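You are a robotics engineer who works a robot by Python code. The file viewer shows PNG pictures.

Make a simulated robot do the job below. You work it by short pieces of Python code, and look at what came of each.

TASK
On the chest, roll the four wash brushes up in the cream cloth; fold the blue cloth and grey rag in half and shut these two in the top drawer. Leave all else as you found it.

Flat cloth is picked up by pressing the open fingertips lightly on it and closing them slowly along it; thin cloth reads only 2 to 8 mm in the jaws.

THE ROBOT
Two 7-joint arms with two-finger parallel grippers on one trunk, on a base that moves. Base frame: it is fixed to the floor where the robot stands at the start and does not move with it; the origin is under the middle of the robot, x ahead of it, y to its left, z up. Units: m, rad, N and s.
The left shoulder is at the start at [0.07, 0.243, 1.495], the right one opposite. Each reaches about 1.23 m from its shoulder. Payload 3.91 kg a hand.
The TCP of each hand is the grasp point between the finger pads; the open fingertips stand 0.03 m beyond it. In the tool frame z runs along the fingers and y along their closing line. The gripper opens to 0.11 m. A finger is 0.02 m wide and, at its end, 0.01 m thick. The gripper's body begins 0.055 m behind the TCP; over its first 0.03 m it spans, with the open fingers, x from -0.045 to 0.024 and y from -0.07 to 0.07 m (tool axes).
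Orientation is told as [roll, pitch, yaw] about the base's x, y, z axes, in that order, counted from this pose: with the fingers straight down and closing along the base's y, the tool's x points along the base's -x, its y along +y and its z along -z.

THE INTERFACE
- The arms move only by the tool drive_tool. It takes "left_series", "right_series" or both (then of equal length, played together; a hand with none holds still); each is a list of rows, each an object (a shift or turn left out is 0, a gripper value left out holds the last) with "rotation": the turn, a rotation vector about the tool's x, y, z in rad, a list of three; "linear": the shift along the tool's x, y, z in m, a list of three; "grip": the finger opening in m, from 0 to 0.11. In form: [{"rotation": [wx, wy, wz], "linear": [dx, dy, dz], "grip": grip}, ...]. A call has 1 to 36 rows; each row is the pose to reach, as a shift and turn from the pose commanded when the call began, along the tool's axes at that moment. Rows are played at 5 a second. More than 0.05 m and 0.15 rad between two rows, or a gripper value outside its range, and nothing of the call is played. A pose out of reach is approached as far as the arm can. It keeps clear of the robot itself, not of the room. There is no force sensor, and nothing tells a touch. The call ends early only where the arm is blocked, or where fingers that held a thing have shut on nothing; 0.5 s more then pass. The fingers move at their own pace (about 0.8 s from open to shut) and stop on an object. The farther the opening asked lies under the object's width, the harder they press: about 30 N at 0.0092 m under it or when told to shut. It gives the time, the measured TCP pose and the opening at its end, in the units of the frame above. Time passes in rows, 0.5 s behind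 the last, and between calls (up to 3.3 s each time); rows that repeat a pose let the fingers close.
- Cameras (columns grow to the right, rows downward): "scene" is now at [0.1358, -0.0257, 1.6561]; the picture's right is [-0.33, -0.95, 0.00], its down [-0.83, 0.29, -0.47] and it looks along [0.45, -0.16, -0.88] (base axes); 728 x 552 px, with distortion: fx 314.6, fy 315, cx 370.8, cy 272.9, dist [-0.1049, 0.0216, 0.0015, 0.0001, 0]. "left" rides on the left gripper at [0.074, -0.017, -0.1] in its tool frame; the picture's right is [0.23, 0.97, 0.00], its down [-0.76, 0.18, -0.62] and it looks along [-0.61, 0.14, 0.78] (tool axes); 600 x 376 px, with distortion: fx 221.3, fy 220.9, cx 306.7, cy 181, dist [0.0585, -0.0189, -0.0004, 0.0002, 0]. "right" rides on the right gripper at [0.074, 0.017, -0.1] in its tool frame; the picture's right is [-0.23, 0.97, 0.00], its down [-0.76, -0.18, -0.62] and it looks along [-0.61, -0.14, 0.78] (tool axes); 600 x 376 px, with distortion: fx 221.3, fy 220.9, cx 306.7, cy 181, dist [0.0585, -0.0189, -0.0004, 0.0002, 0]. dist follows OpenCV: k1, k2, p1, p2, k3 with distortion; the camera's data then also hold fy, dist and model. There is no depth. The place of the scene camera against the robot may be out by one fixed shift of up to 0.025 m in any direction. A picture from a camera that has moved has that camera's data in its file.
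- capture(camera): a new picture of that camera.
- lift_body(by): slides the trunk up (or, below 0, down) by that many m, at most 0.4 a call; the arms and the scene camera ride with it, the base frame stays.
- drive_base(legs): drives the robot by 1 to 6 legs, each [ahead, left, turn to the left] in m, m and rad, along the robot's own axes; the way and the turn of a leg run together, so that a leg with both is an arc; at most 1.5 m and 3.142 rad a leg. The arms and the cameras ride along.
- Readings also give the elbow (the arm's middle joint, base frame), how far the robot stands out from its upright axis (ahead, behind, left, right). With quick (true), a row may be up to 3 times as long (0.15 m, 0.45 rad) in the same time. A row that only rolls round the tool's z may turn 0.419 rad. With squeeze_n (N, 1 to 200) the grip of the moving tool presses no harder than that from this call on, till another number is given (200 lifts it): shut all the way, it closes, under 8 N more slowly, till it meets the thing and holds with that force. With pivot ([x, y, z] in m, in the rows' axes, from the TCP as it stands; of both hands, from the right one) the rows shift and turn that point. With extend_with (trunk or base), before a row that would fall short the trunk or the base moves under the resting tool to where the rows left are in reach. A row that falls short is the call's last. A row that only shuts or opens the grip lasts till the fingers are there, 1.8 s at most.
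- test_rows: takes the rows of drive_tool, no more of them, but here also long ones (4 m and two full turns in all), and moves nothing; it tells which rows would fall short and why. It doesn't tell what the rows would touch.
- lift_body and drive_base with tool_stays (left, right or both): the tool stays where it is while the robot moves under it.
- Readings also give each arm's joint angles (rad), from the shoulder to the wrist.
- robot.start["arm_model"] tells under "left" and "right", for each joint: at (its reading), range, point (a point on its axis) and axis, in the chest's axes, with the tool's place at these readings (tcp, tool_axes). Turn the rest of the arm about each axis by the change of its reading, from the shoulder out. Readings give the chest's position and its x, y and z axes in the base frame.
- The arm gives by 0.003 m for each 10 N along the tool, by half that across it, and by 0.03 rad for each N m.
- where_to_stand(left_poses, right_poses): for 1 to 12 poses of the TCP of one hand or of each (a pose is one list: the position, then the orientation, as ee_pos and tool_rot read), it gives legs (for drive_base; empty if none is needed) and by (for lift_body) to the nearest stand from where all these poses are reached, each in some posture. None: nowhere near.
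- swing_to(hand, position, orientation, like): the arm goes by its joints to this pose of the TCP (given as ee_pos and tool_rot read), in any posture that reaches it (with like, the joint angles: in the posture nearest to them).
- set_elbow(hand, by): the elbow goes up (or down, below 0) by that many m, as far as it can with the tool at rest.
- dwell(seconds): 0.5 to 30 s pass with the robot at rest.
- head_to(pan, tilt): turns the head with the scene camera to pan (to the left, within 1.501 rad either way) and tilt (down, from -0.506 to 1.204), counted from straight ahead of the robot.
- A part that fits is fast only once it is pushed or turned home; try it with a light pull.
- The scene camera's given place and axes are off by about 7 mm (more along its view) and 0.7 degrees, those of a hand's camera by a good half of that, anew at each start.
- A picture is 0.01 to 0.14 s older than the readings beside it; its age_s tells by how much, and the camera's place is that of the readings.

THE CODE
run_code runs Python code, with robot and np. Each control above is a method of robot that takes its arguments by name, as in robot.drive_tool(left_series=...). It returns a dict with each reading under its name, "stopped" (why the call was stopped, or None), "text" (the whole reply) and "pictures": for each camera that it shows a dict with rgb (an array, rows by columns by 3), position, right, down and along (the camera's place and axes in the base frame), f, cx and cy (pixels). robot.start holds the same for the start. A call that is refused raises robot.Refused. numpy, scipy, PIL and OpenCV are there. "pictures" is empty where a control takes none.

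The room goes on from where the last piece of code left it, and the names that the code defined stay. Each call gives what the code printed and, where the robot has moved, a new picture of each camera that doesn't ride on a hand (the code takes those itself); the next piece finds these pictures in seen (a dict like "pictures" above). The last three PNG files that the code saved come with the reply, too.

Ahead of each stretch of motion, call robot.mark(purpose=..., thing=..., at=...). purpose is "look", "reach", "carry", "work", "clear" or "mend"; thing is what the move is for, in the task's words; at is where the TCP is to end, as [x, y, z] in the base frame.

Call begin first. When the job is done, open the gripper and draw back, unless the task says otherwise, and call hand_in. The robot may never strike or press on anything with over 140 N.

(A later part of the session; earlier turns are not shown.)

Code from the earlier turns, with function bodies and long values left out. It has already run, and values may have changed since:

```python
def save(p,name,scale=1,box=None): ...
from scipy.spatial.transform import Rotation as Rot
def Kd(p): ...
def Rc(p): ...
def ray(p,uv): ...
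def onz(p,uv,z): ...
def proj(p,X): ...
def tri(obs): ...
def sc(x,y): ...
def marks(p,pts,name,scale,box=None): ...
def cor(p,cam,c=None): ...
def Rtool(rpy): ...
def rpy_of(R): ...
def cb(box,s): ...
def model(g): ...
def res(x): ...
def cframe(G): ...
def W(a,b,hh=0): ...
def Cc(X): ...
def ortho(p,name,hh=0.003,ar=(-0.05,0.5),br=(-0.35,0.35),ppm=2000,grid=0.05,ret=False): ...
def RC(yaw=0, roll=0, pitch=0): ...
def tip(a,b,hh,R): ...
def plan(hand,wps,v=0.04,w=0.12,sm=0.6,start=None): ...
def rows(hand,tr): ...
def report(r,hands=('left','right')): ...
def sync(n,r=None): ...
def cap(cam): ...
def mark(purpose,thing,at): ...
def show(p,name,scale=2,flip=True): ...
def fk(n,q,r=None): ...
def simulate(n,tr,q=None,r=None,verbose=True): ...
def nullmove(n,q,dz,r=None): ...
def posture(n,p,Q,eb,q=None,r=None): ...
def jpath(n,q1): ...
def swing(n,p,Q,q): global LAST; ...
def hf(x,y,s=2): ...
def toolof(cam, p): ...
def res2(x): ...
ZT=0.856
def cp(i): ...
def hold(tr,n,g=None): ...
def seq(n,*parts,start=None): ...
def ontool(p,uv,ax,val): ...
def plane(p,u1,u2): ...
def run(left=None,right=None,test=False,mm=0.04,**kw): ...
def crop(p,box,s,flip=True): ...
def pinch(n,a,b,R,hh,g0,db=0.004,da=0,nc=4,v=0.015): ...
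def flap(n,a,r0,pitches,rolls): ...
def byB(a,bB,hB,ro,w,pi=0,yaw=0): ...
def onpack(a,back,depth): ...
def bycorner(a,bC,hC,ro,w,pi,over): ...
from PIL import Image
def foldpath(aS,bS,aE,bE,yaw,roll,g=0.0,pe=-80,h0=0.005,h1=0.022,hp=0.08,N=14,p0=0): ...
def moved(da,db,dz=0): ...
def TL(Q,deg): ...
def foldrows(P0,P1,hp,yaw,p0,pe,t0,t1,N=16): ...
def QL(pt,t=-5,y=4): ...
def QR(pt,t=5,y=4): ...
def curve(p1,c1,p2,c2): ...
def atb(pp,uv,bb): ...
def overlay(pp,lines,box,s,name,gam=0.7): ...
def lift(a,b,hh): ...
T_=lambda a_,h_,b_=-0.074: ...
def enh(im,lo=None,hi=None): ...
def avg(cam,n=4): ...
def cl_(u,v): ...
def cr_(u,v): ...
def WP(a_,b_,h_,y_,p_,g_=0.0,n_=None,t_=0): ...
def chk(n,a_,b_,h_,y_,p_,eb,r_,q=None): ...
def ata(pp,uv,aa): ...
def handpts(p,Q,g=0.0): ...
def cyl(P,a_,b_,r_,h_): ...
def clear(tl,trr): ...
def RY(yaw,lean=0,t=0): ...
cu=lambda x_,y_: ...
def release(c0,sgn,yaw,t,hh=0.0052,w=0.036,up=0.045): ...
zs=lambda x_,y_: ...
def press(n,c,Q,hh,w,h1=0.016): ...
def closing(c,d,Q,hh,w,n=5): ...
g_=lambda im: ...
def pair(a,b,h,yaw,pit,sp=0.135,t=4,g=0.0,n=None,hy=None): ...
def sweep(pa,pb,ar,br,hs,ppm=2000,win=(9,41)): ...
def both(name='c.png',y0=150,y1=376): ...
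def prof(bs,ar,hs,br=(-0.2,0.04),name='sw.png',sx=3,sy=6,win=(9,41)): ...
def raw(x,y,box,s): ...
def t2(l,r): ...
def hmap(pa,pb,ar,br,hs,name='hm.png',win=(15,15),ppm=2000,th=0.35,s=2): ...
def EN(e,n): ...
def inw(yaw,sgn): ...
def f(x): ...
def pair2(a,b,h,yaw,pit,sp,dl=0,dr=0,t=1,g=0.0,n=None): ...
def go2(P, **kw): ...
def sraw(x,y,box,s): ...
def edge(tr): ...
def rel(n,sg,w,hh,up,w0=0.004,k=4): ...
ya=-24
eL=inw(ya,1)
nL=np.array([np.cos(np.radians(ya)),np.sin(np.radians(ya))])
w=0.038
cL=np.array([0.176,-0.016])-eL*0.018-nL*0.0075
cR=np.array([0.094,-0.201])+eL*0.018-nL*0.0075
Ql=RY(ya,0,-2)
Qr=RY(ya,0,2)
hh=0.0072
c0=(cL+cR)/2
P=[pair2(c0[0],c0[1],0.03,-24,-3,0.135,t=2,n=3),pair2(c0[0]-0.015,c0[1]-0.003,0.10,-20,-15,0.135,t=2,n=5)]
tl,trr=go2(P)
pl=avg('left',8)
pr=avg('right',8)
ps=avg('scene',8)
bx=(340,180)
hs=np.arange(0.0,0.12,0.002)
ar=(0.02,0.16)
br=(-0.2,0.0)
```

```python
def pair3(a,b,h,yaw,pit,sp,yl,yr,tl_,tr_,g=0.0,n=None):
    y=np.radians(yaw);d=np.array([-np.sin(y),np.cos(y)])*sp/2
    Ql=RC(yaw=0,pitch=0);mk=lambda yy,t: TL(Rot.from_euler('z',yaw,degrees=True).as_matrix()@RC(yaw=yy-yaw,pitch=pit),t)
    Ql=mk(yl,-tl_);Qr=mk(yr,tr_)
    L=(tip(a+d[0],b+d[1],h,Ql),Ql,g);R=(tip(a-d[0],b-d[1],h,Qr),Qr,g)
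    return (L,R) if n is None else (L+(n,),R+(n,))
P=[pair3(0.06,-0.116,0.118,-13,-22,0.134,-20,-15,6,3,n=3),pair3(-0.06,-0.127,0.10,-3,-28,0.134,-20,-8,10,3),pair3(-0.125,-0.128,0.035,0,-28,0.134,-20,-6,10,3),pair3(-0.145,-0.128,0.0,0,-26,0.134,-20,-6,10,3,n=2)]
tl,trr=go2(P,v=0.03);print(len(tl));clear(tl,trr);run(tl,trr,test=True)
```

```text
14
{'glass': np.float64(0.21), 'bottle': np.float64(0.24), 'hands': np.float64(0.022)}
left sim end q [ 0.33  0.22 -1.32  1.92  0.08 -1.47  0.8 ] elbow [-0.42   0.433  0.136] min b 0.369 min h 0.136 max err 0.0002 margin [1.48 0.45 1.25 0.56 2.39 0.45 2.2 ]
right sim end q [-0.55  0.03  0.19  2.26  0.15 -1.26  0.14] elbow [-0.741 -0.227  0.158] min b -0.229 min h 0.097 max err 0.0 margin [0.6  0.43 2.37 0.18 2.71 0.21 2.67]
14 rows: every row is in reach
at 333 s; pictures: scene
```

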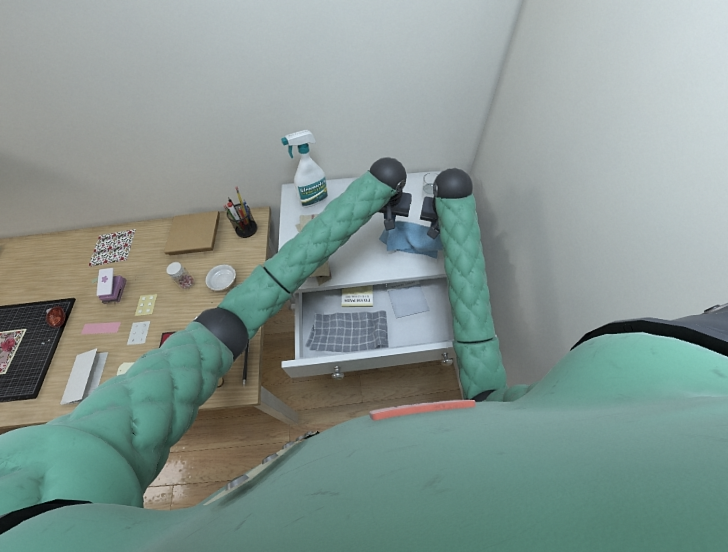

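```python
run(tl,trr)
pl=avg('left',8);pr=avg('right',8);ps=avg('scene',8)
show(pl,'l.png');show(pr,'r.png');Image.fromarray(np.asarray(enh(crop(ps,(350,260,510,390),7,False)))).save('s.png')
```

```text
left t 336.0 tip [-0.1448 -0.0608  0.    ] err mm [ 0.2  0.2 -0. ] rot [-0.002 -0.003 -0.001] w 0.0034 q [0.332, 0.223, -1.318, 1.918, 0.079, -1.468, 0.801] elb [-0.42  0.43  0.14]
right t 336.0 tip [-0.1449 -0.1953 -0.0002] err mm [ 0.  -0.4 -0.3] rot [ 0.001 -0.001  0.001] w 0.011 q [-0.553, 0.028, 0.194, 2.264, 0.159, -1.257, 0.14] elb [-0.74 -0.23  0.16]
left pic 251
right pic 252
scene pic 253
at 336 s; pictures: scene, l.png, r.png, s.png
```

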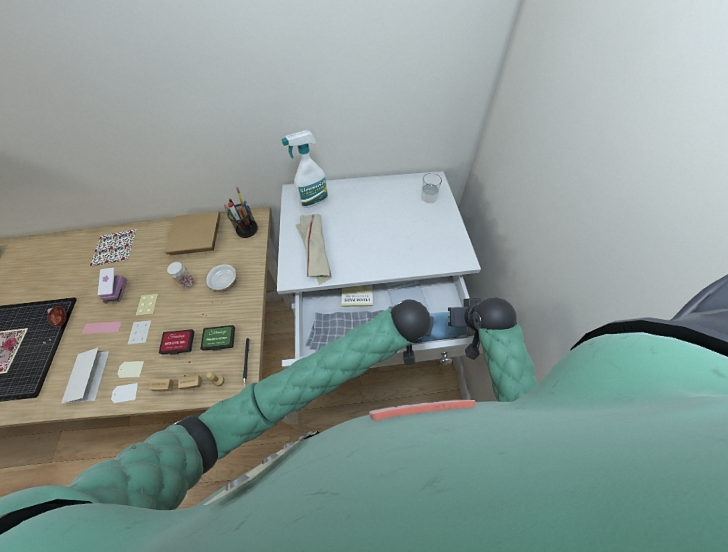

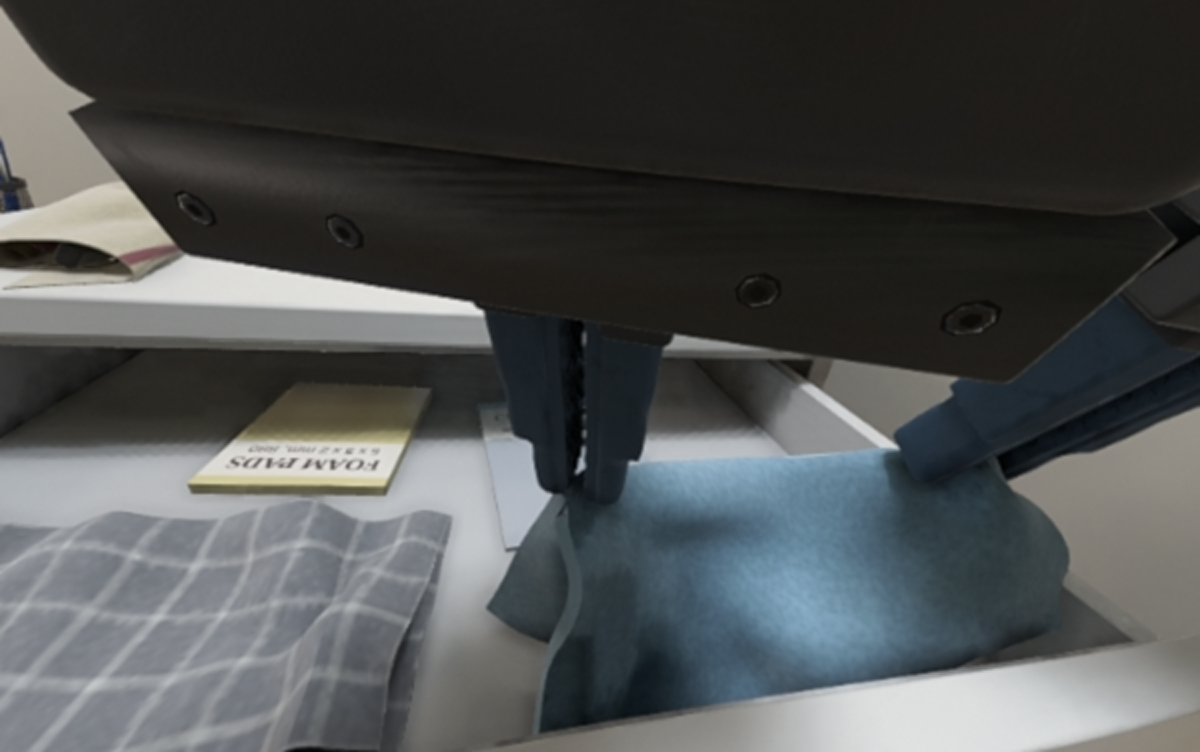

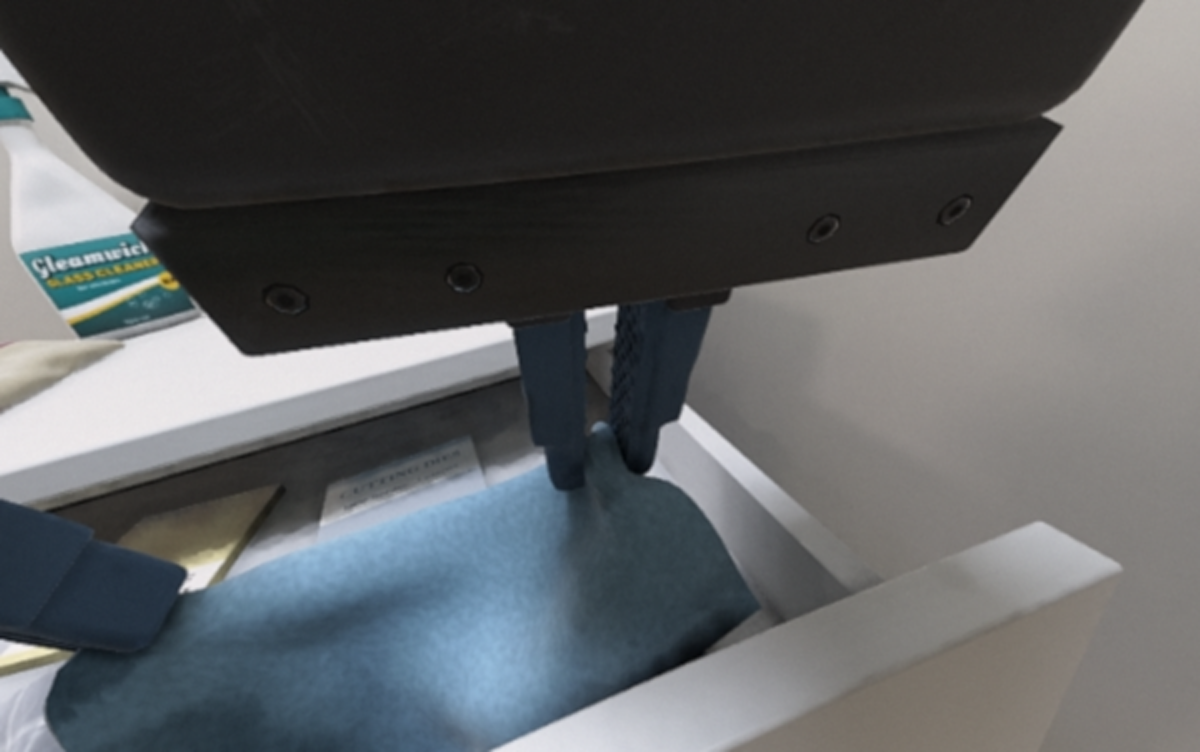

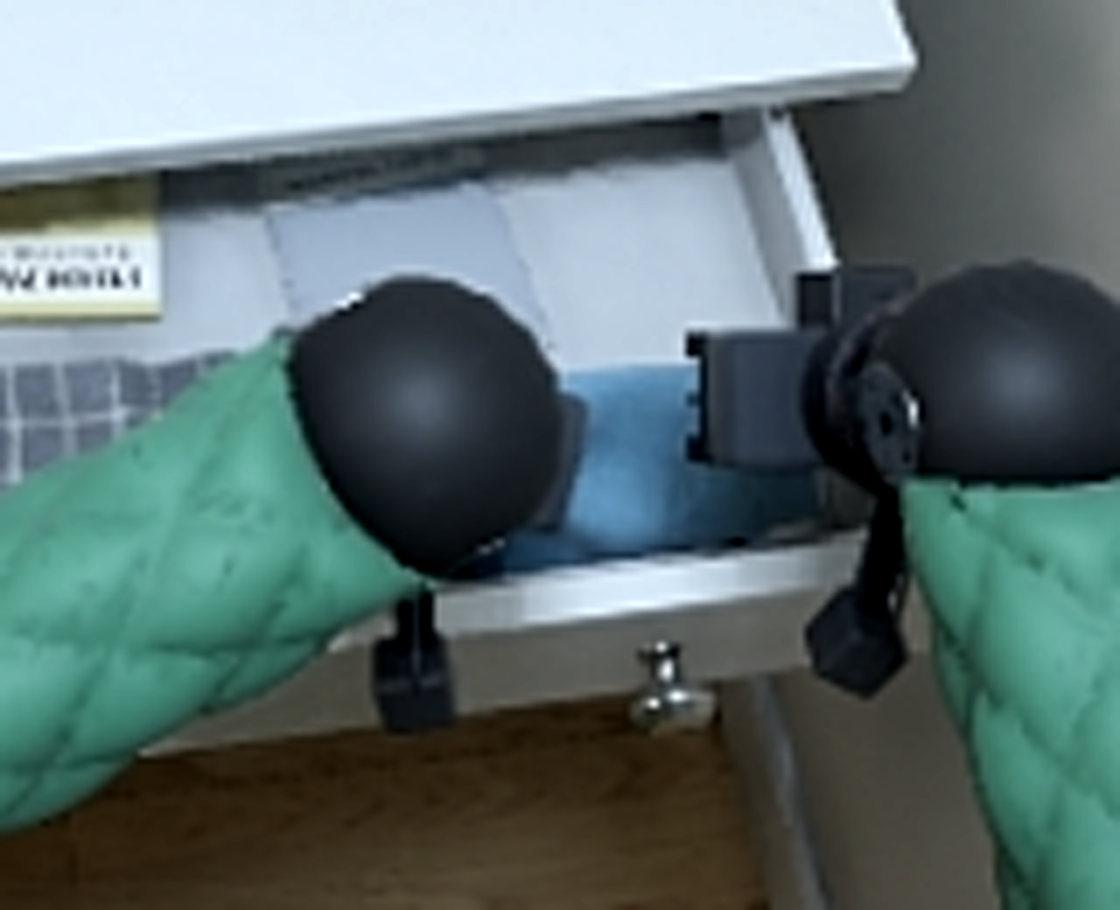

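```python
P=[pair3(-0.148,-0.128,-0.007,0,-11,0.134,-20,-6,10,3,n=2.5),pair3(-0.143,-0.128,-0.020,0,-5,0.134,-20,-6,10,3,n=1.5),pair3(-0.108,-0.128,-0.041,0,-1,0.134,-20,-6,10,3,n=2.5),pair3(-0.085,-0.128,-0.066,0,-1,0.134,-18,-5,9,3,n=2.5),pair3(-0.084,-0.128,-0.085,0,-2,0.134,-14,-4,7,3,n=2)]
tl,trr=go2(P,v=0.025);print(len(tl),edge(tl),edge(trr));clear(tl,trr)
def front(tr):
    m=9
    for x in tr:
        Pp=handpts(*x);m=min(m,np.hypot(np.maximum(np.abs(Pp[:,0]+0.225)-0.023,0),np.maximum(Pp[:,2]+0.02,0)).min())
    return round(m,4)
print(front(tl),front(trr));run(tl,trr,test=True)
run(tl,trr)
pl=avg('left',8);pr=avg('right',8);ps=avg('scene',8)
show(pl,'l.png');show(pr,'r.png');Image.fromarray(np.asarray(enh(crop(ps,(350,260,510,390),7,False)))).save('s.png')
```

```text
13 0.0187 0.0333
{'glass': np.float64(0.333), 'bottle': np.float64(0.391), 'hands': np.float64(0.022)}
0.0439 0.0454
left sim end q [ 0.38  0.09 -1.16  1.55  0.45 -1.52  0.72] elbow [-0.38   0.369  0.143] min b 0.369 min h 0.138 max err 0.0002 margin [1.49 0.49 1.29 0.62 2.34 0.41 2.23]
right sim end q [-0.26  0.1   0.15  1.94  0.18 -1.65  0.15] elbow [-0.591 -0.239  0.109] min b -0.239 min h 0.109 max err 0.0001 margin [0.65 0.44 2.38 0.27 2.68 0.26 2.82]
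13 rows: every row is in reach
left t 339.3 tip [-0.0833 -0.0609 -0.0854] err mm [ 0.7 -0.1 -0.4] rot [0.002 0.    0.004] w 0.0032 q [0.374, 0.093, -1.161, 1.567, 0.436, -1.529, 0.731] elb [-0.38  0.37  0.14]
right t 339.3 tip [-0.0839 -0.1948 -0.0852] err mm [ 0.2  0.  -0.2] rot [ 0.004  0.003 -0.001] w 0.011 q [-0.271, 0.105, 0.154, 1.953, 0.194, -1.653, 0.154] elb [-0.6  -0.24  0.11]
left pic 254
right pic 255
scene pic 256
at 339 s; pictures: scene, l.png, r.png, s.png
```

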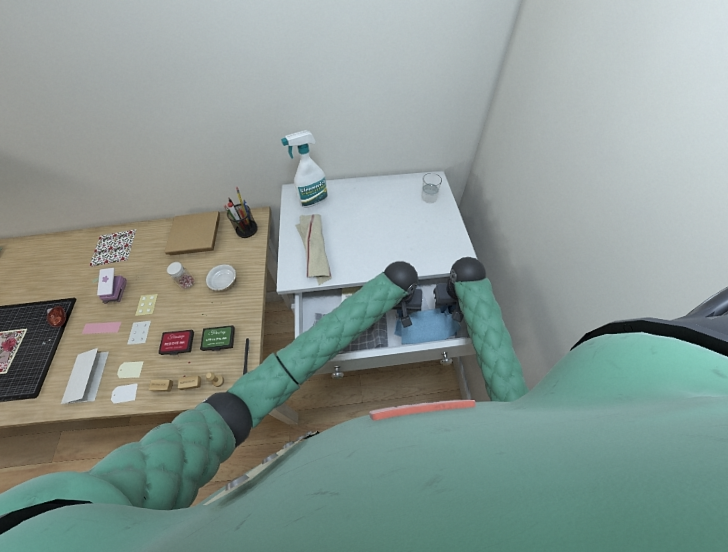

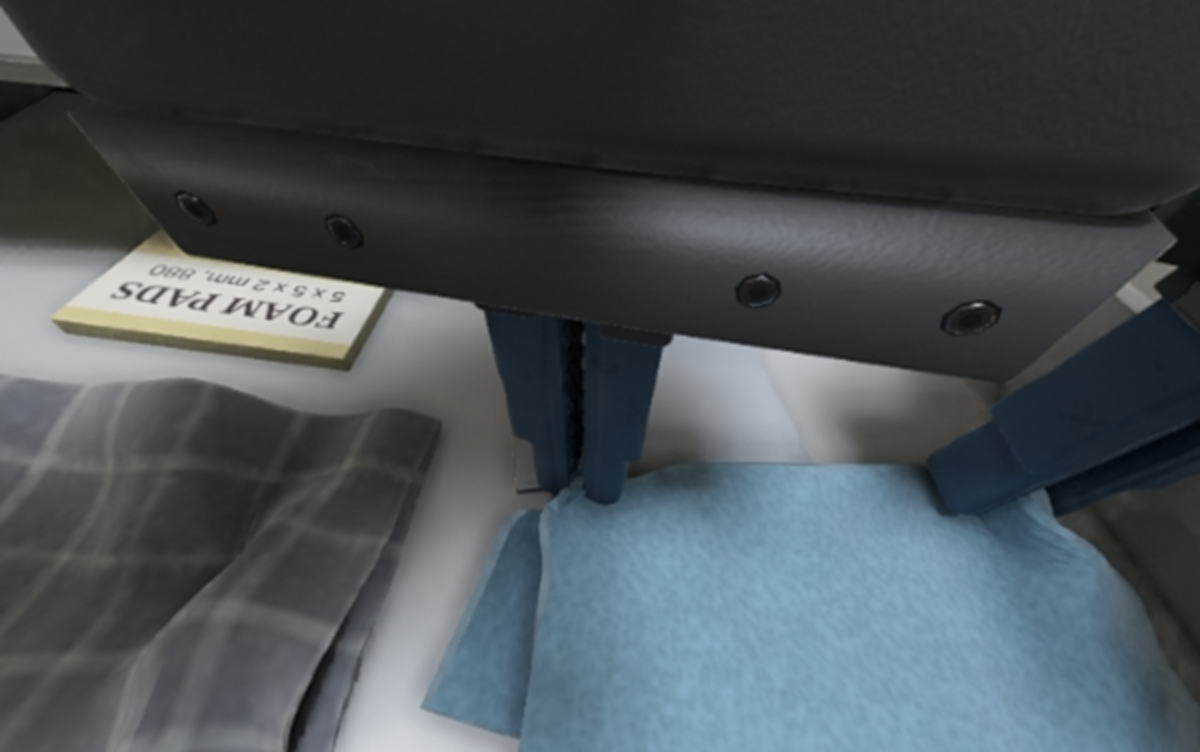

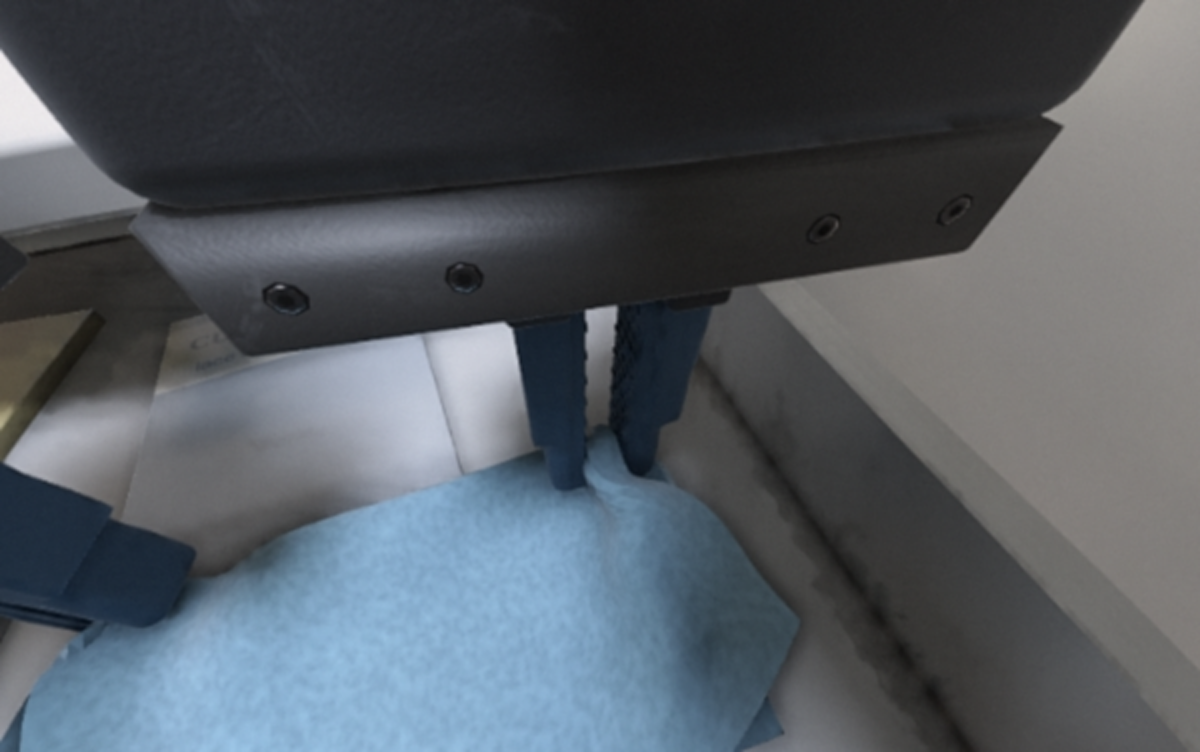

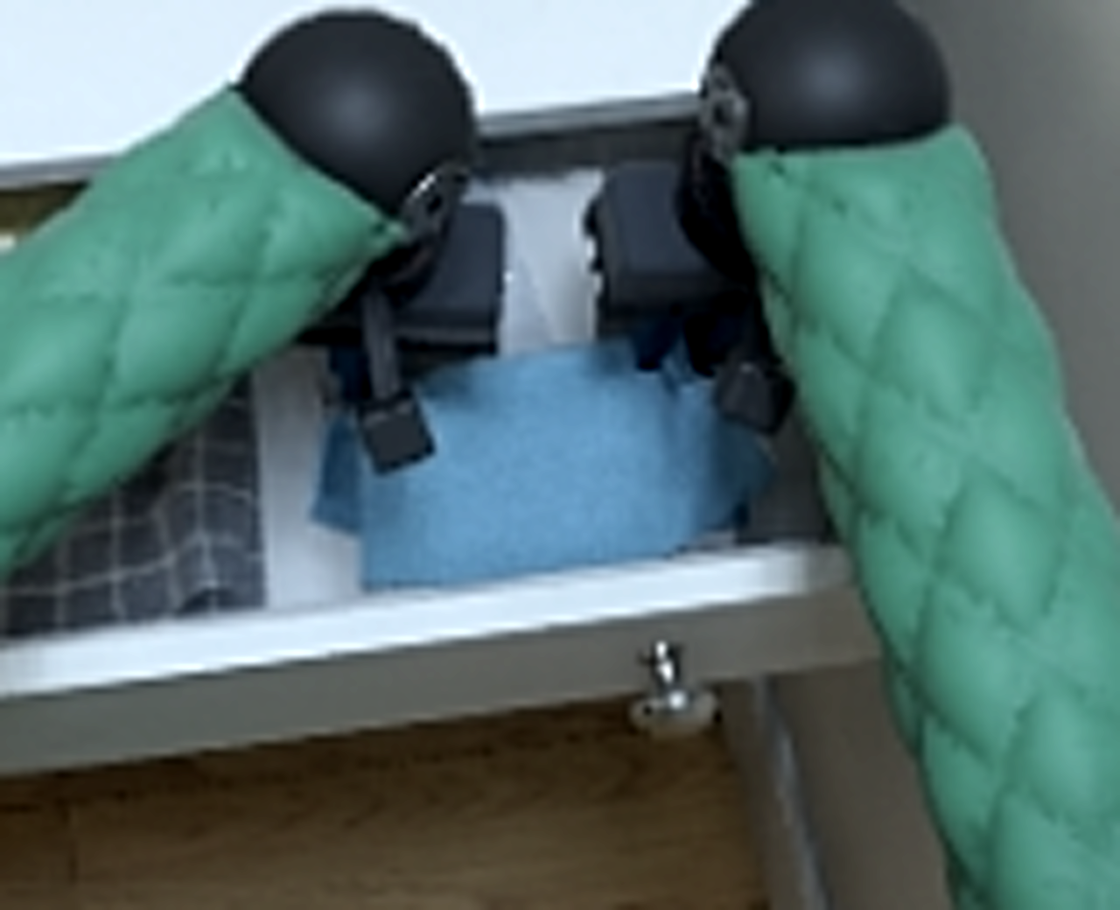

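```python
tl,c1=rel('left',1,0.036,-0.0875,0.04,0.0035);trr,c2=rel('right',-1,0.036,-0.0875,0.04,0.011)
print(min(handpts(*x)[handpts(*x)[:,2]<-0.035][:,1].min() for x in trr))
Q=RY(-5,-10,0)
tl+=seq('left',('m',[(tip(-0.105,-0.03,0.0,Q),Q,0.036)],dict(v=0.03)),start=tl[-1])
Q=RY(-3,-12,0)
trr+=seq('right',('m',[(tip(-0.10,-0.195,0.01,Q),Q,0.036)],dict(v=0.03)),start=trr[-1])
print(edge(tl),edge(trr));clear(tl,trr)
mark('clear','blue cloth',trr[-1][0]);run(tl,trr)
pl=avg('left',8);pr=avg('right',8);ps=avg('scene',8)
show(pl,'l.png');show(pr,'r.png');Image.fromarray(np.asarray(enh(crop(ps,(350,260,510,390),7,False)))).save('s.png')
```

```text
-0.244127755862998
0.0172 0.0333
{'glass': np.float64(0.333), 'bottle': np.float64(0.384), 'hands': np.float64(0.022)}
left t 342.3 tip [-0.1043 -0.0296  0.0003] err mm [0.8 0.1 0.4] rot [0.002 0.001 0.002] w 0.0356 q [0.358, 0.148, -1.182, 1.819, 0.248, -1.705, 0.956] elb [-0.4   0.4   0.14]
right t 342.3 tip [-0.0995 -0.1952  0.0094] err mm [ 0.6 -0.4 -0.5] rot [ 0.006  0.006 -0.004] w 0.036 q [-0.347, 0.105, 0.145, 2.196, 0.119, -1.655, 0.173] elb [-0.64 -0.25  0.12]
left pic 257
right pic 258
scene pic 259
at 342 s; pictures: scene, l.png, r.png, s.png
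```

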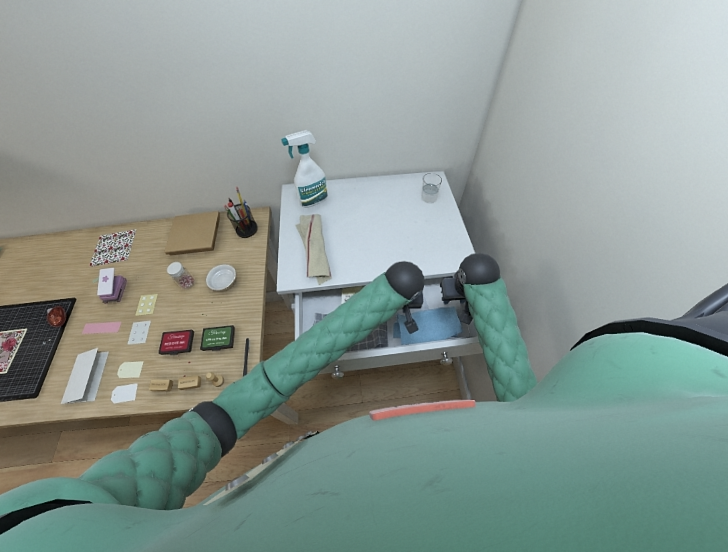

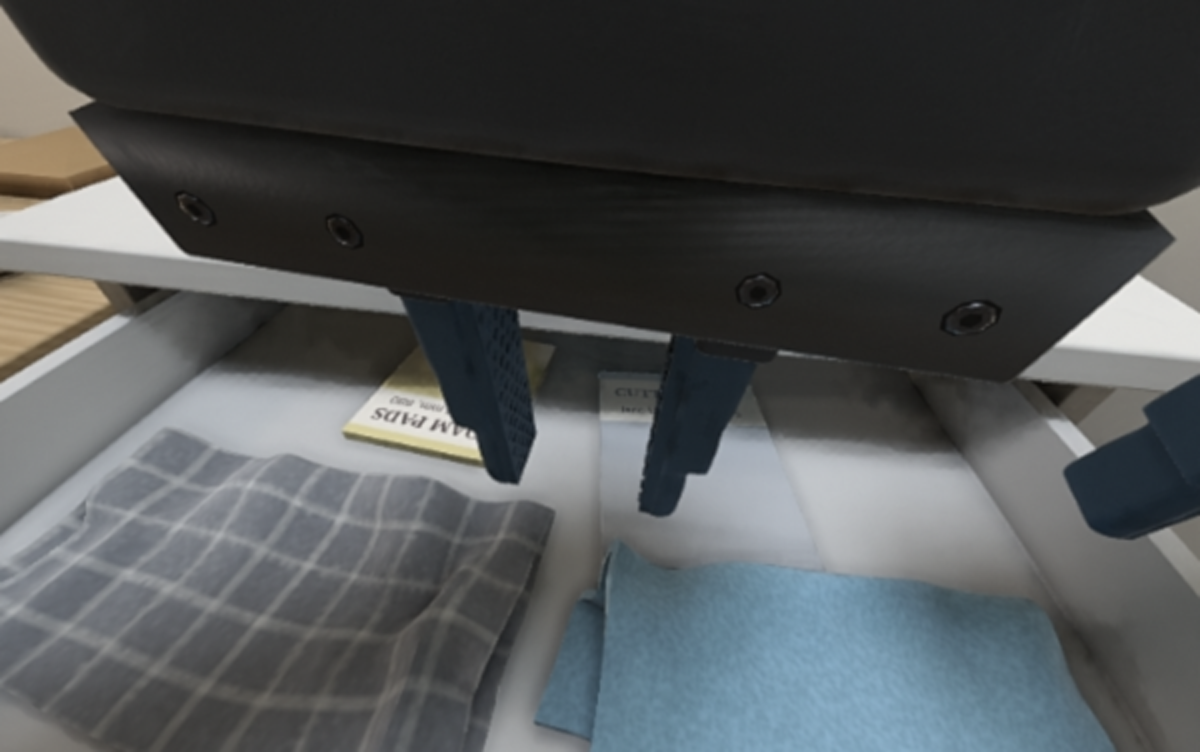

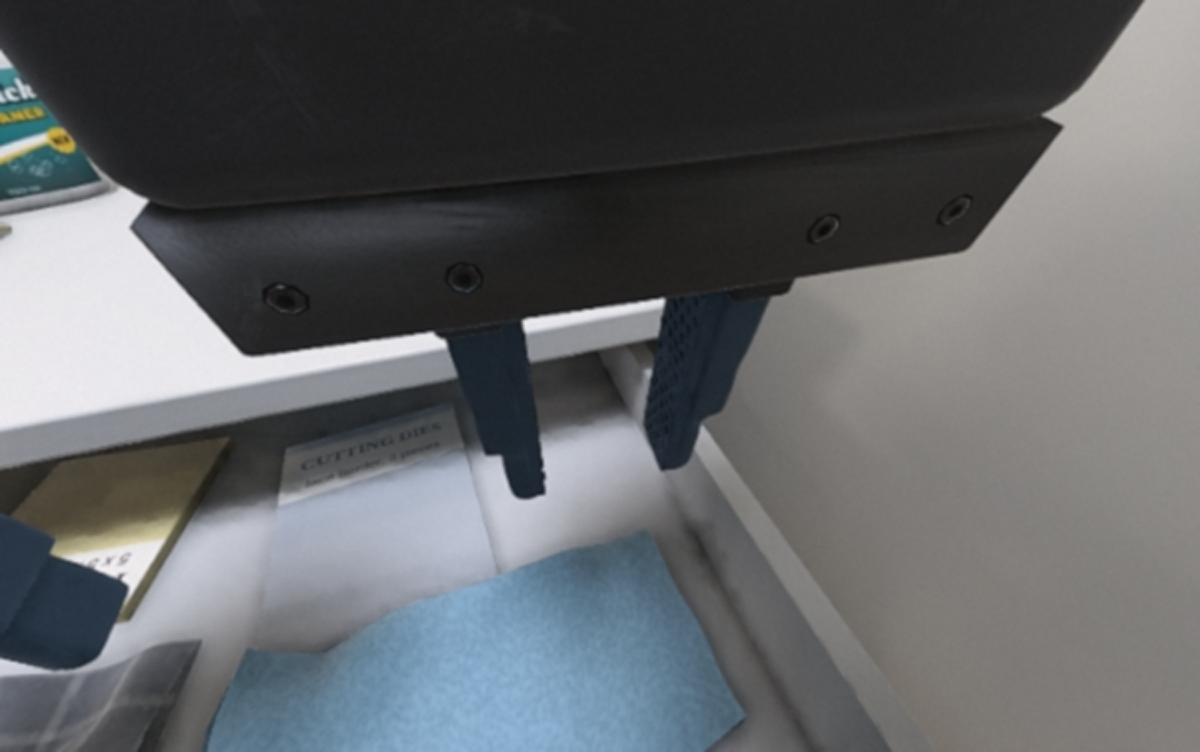

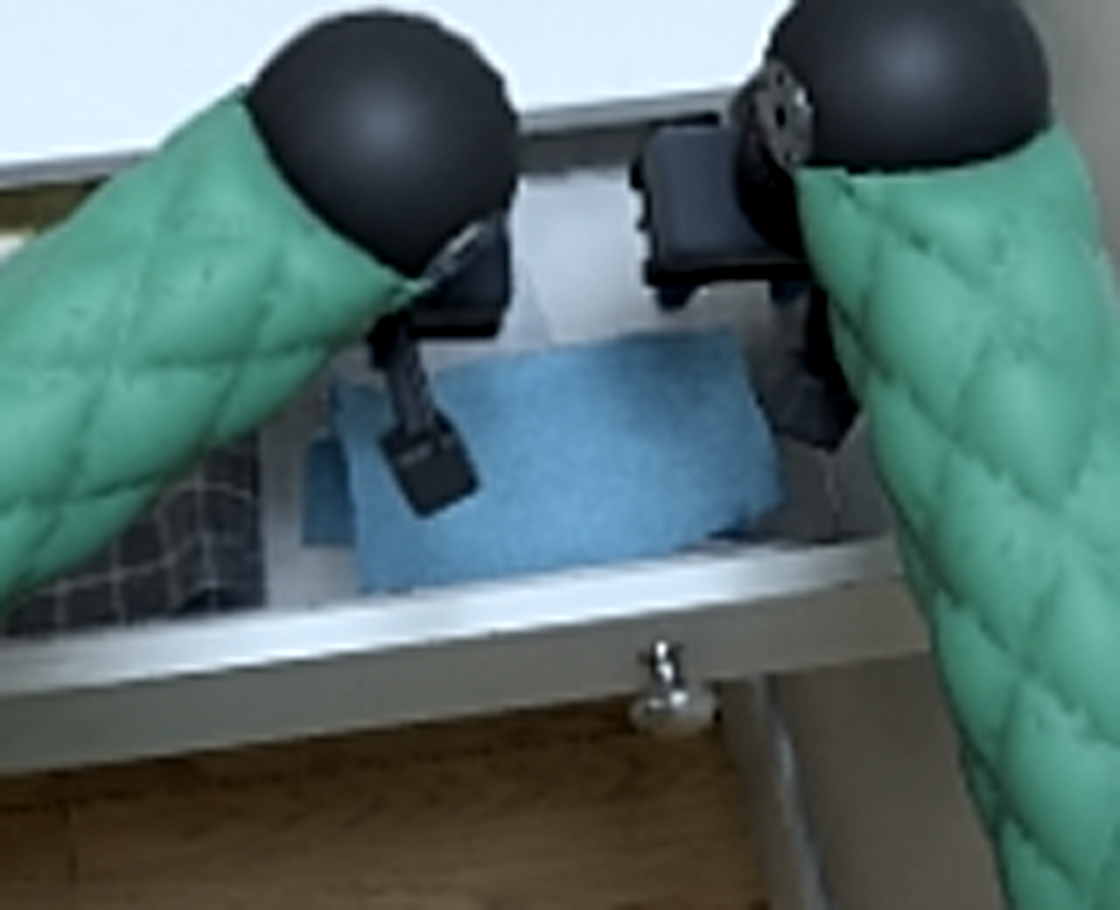

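```python
ar=(-0.21,-0.03);br=(-0.26,0.06)
ortho(pl,'ol.png',hh=-0.094,ar=ar,br=br,ppm=3800,grid=0.02)
ortho(pr,'or.png',hh=-0.094,ar=ar,br=br,ppm=3800,grid=0.02)
ortho(ps,'os.png',hh=-0.094,ar=ar,br=br,ppm=3800,grid=0.02)
```

```text
at 342 s; pictures: ol.png, or.png, os.png
```

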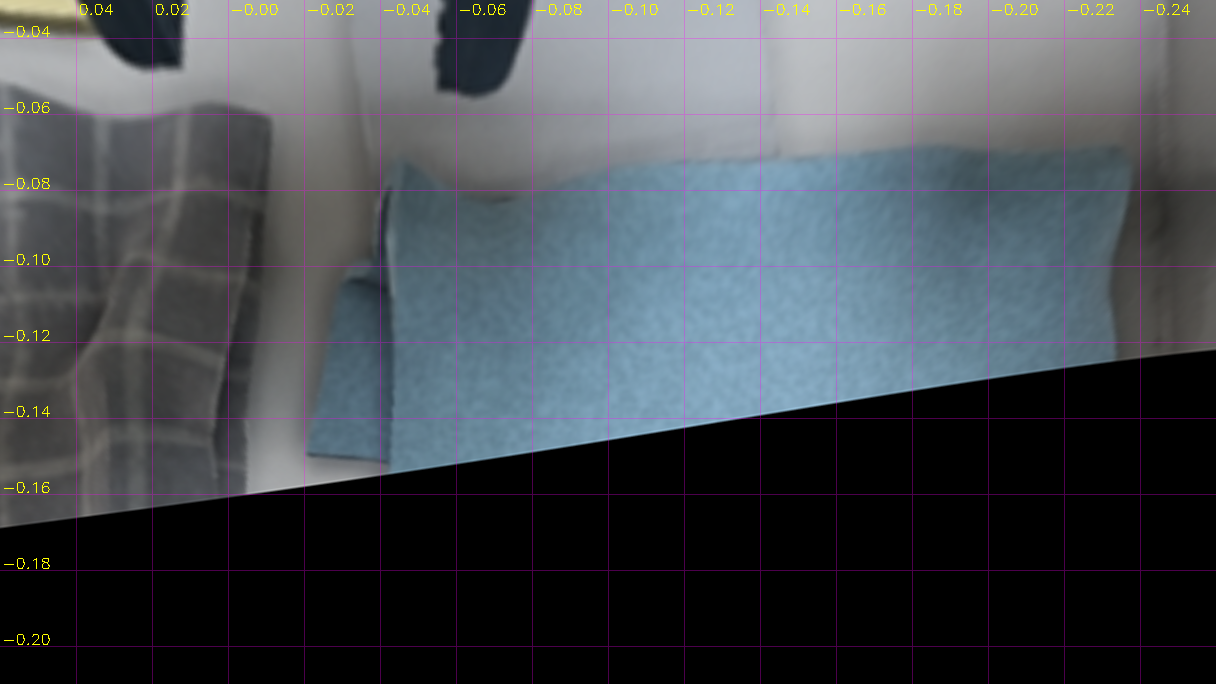

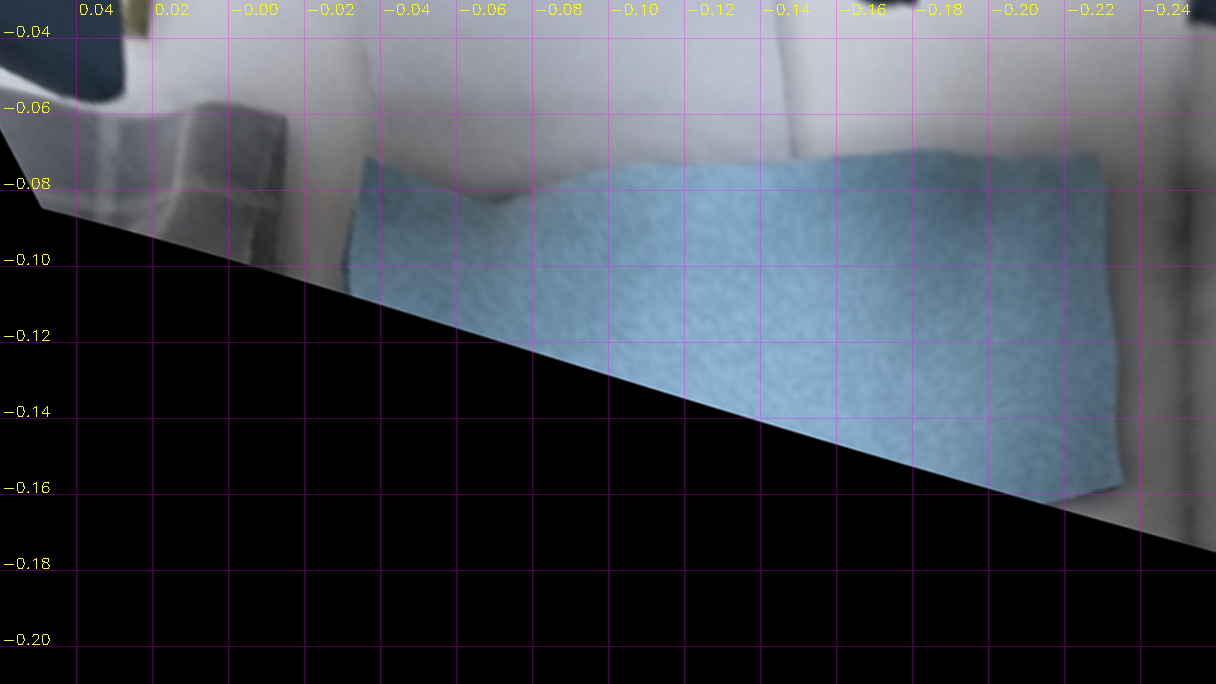

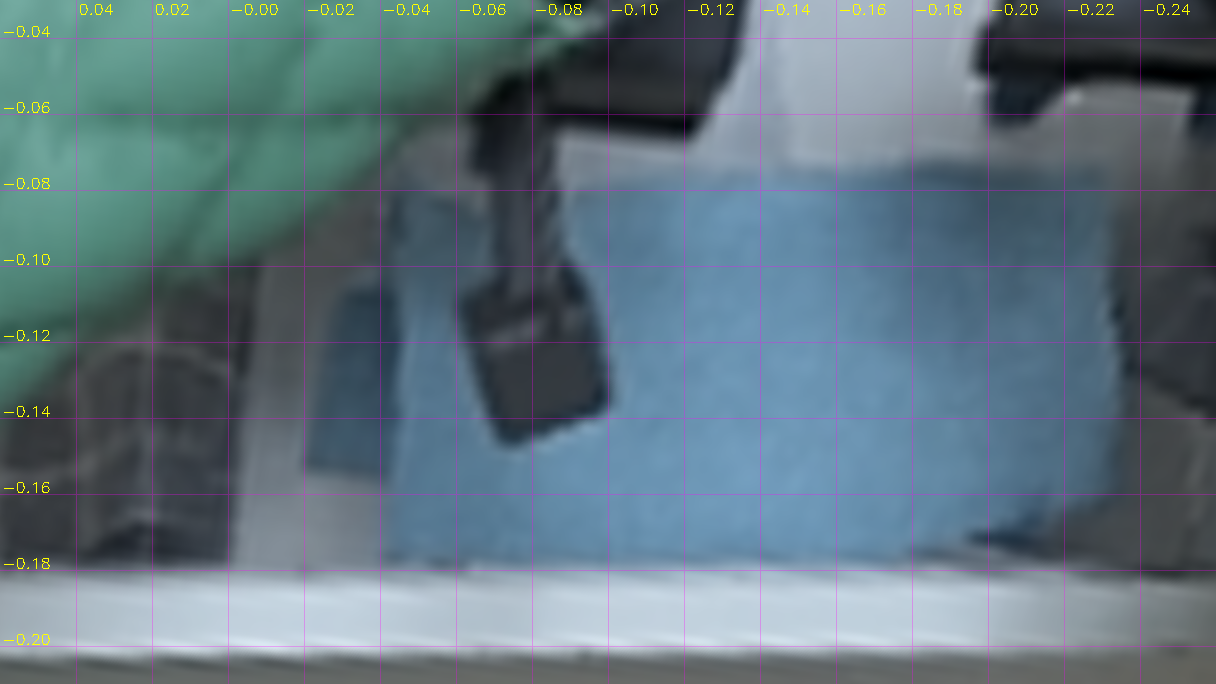

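```python
Q=RY(0,-1,0)
tl=seq('left',('m',[(tip(-0.134,-0.0255,-0.06,Q),Q,0.0,4),(tip(-0.135,-0.0255,-0.088,Q),Q,0.0,2),(tip(-0.135,-0.0255,-0.0995,Q),Q,0.0,1.5)],dict(v=0.025)))
Q2=RY(-8,-28,0)
trr=seq('right',('m',[(tip(-0.115,-0.19,0.085,Q2),Q2,0.05)],dict(v=0.02,w=0.07)))
clear(tl,trr);print(front(tl))
mark('work','blue cloth',tl[-1][0]);run(tl,trr)
pl=avg('left',8);pr=avg('right',8)
show(pl,'l.png');show(pr,'r.png')
```

```text
{'glass': np.float64(0.374), 'bottle': np.float64(0.428), 'hands': np.float64(0.043)}
0.0387
left t 344.4 tip [-0.1342 -0.0251 -0.0969] err mm [0.8 0.2 2.6] rot [ 0.002 -0.002  0.002] w 0.0 q [0.284, 0.131, -1.155, 1.648, 0.295, -1.632, 0.979] elb [-0.43  0.38  0.12]
right t 344.4 tip [-0.1153 -0.1899  0.0854] err mm [-0.1  0.2  0.4] rot [0.001 0.004 0.   ] w 0.05 q [-0.459, 0.047, 0.14, 2.388, -0.009, -1.463, 0.241] elb [-0.7  -0.23  0.14]
left pic 260
right pic 261
at 344 s; pictures: scene, l.png, r.png
```

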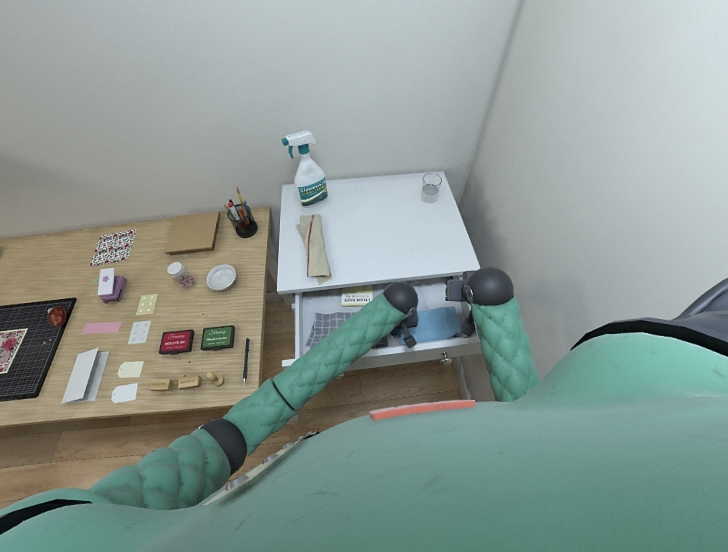

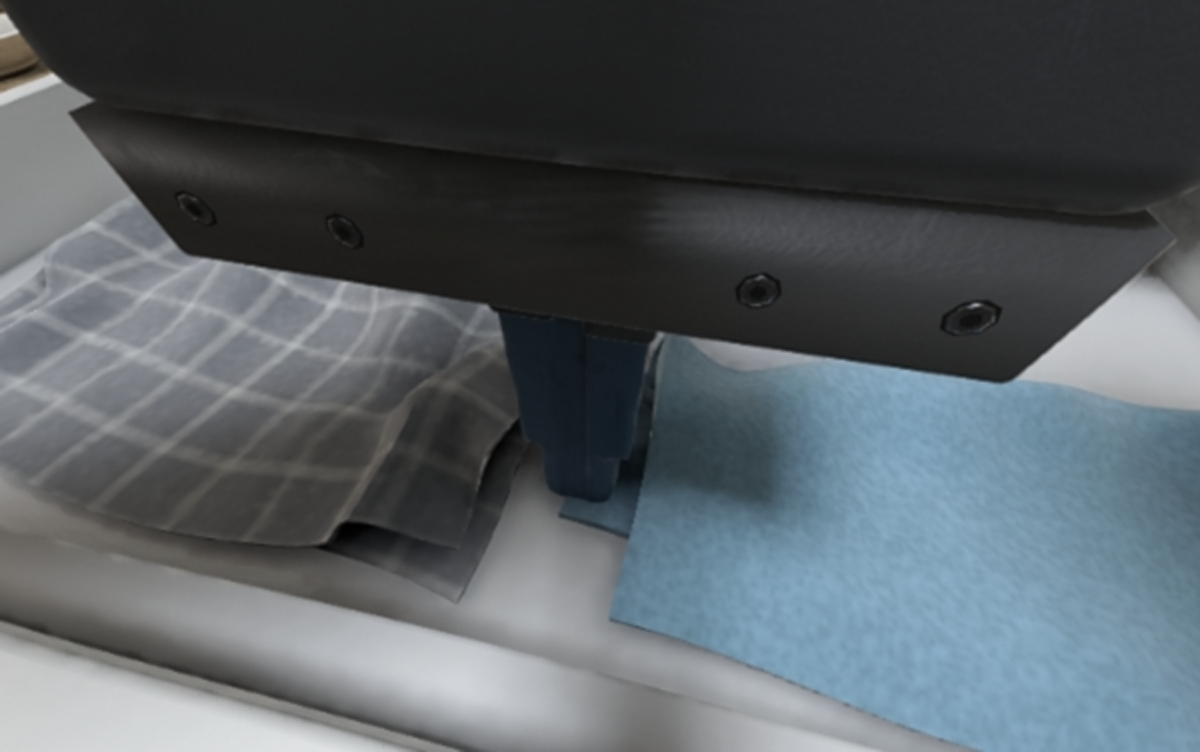

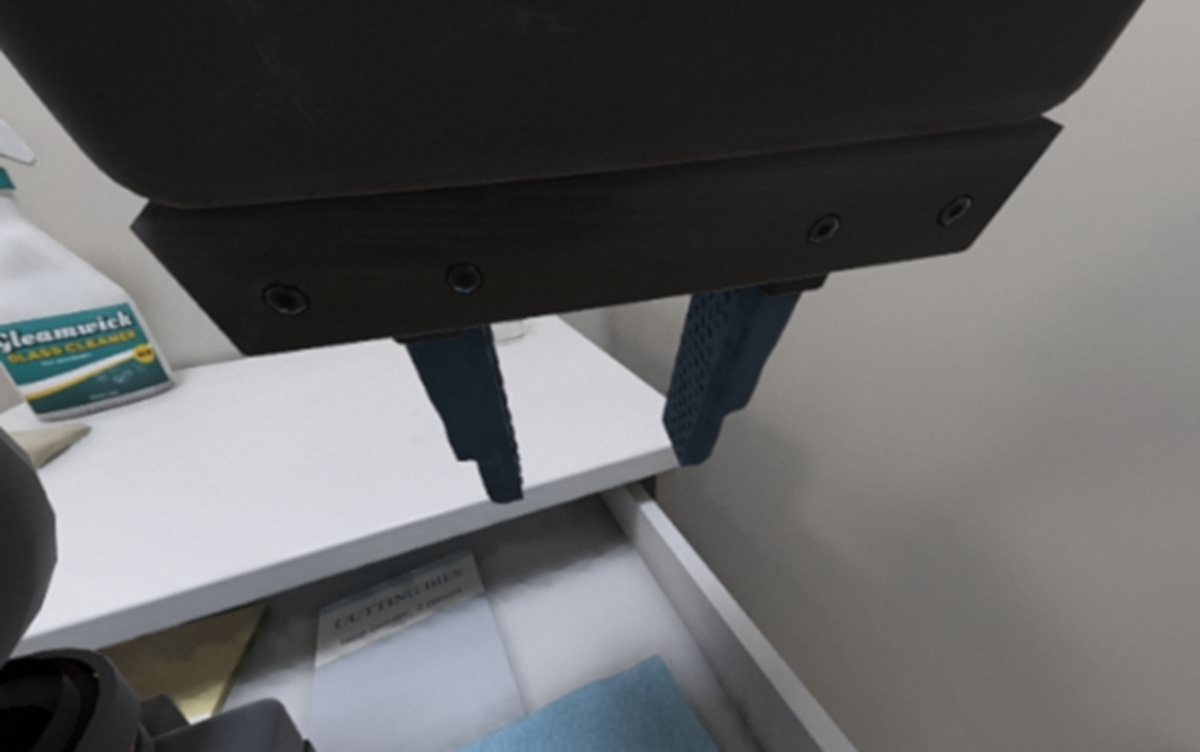

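```python
tl=[(tip(-0.135-0.024*(i+1)/4,-0.0255-0.005*(i+1)/4,-0.0988,Q),Q,0.0) for i in range(4)]
print(front(tl));run(tl)
pl=avg('left',8)
show(pl,'l.png');ortho(pl,'ol.png',hh=-0.095,ar=(-0.21,-0.03),br=(-0.26,0.12),ppm=3400,grid=0.02)
```

```text
0.0184
left t 345.5 tip [-0.1573 -0.0309 -0.0967] err mm [ 1.5 -0.7  2.1] rot [ 0.001 -0.004  0.002] w 0.0 q [0.258, 0.136, -1.169, 1.679, 0.271, -1.641, 0.998] elb [-0.44  0.38  0.12]
left pic 262
at 346 s; pictures: scene, l.png, ol.png
```

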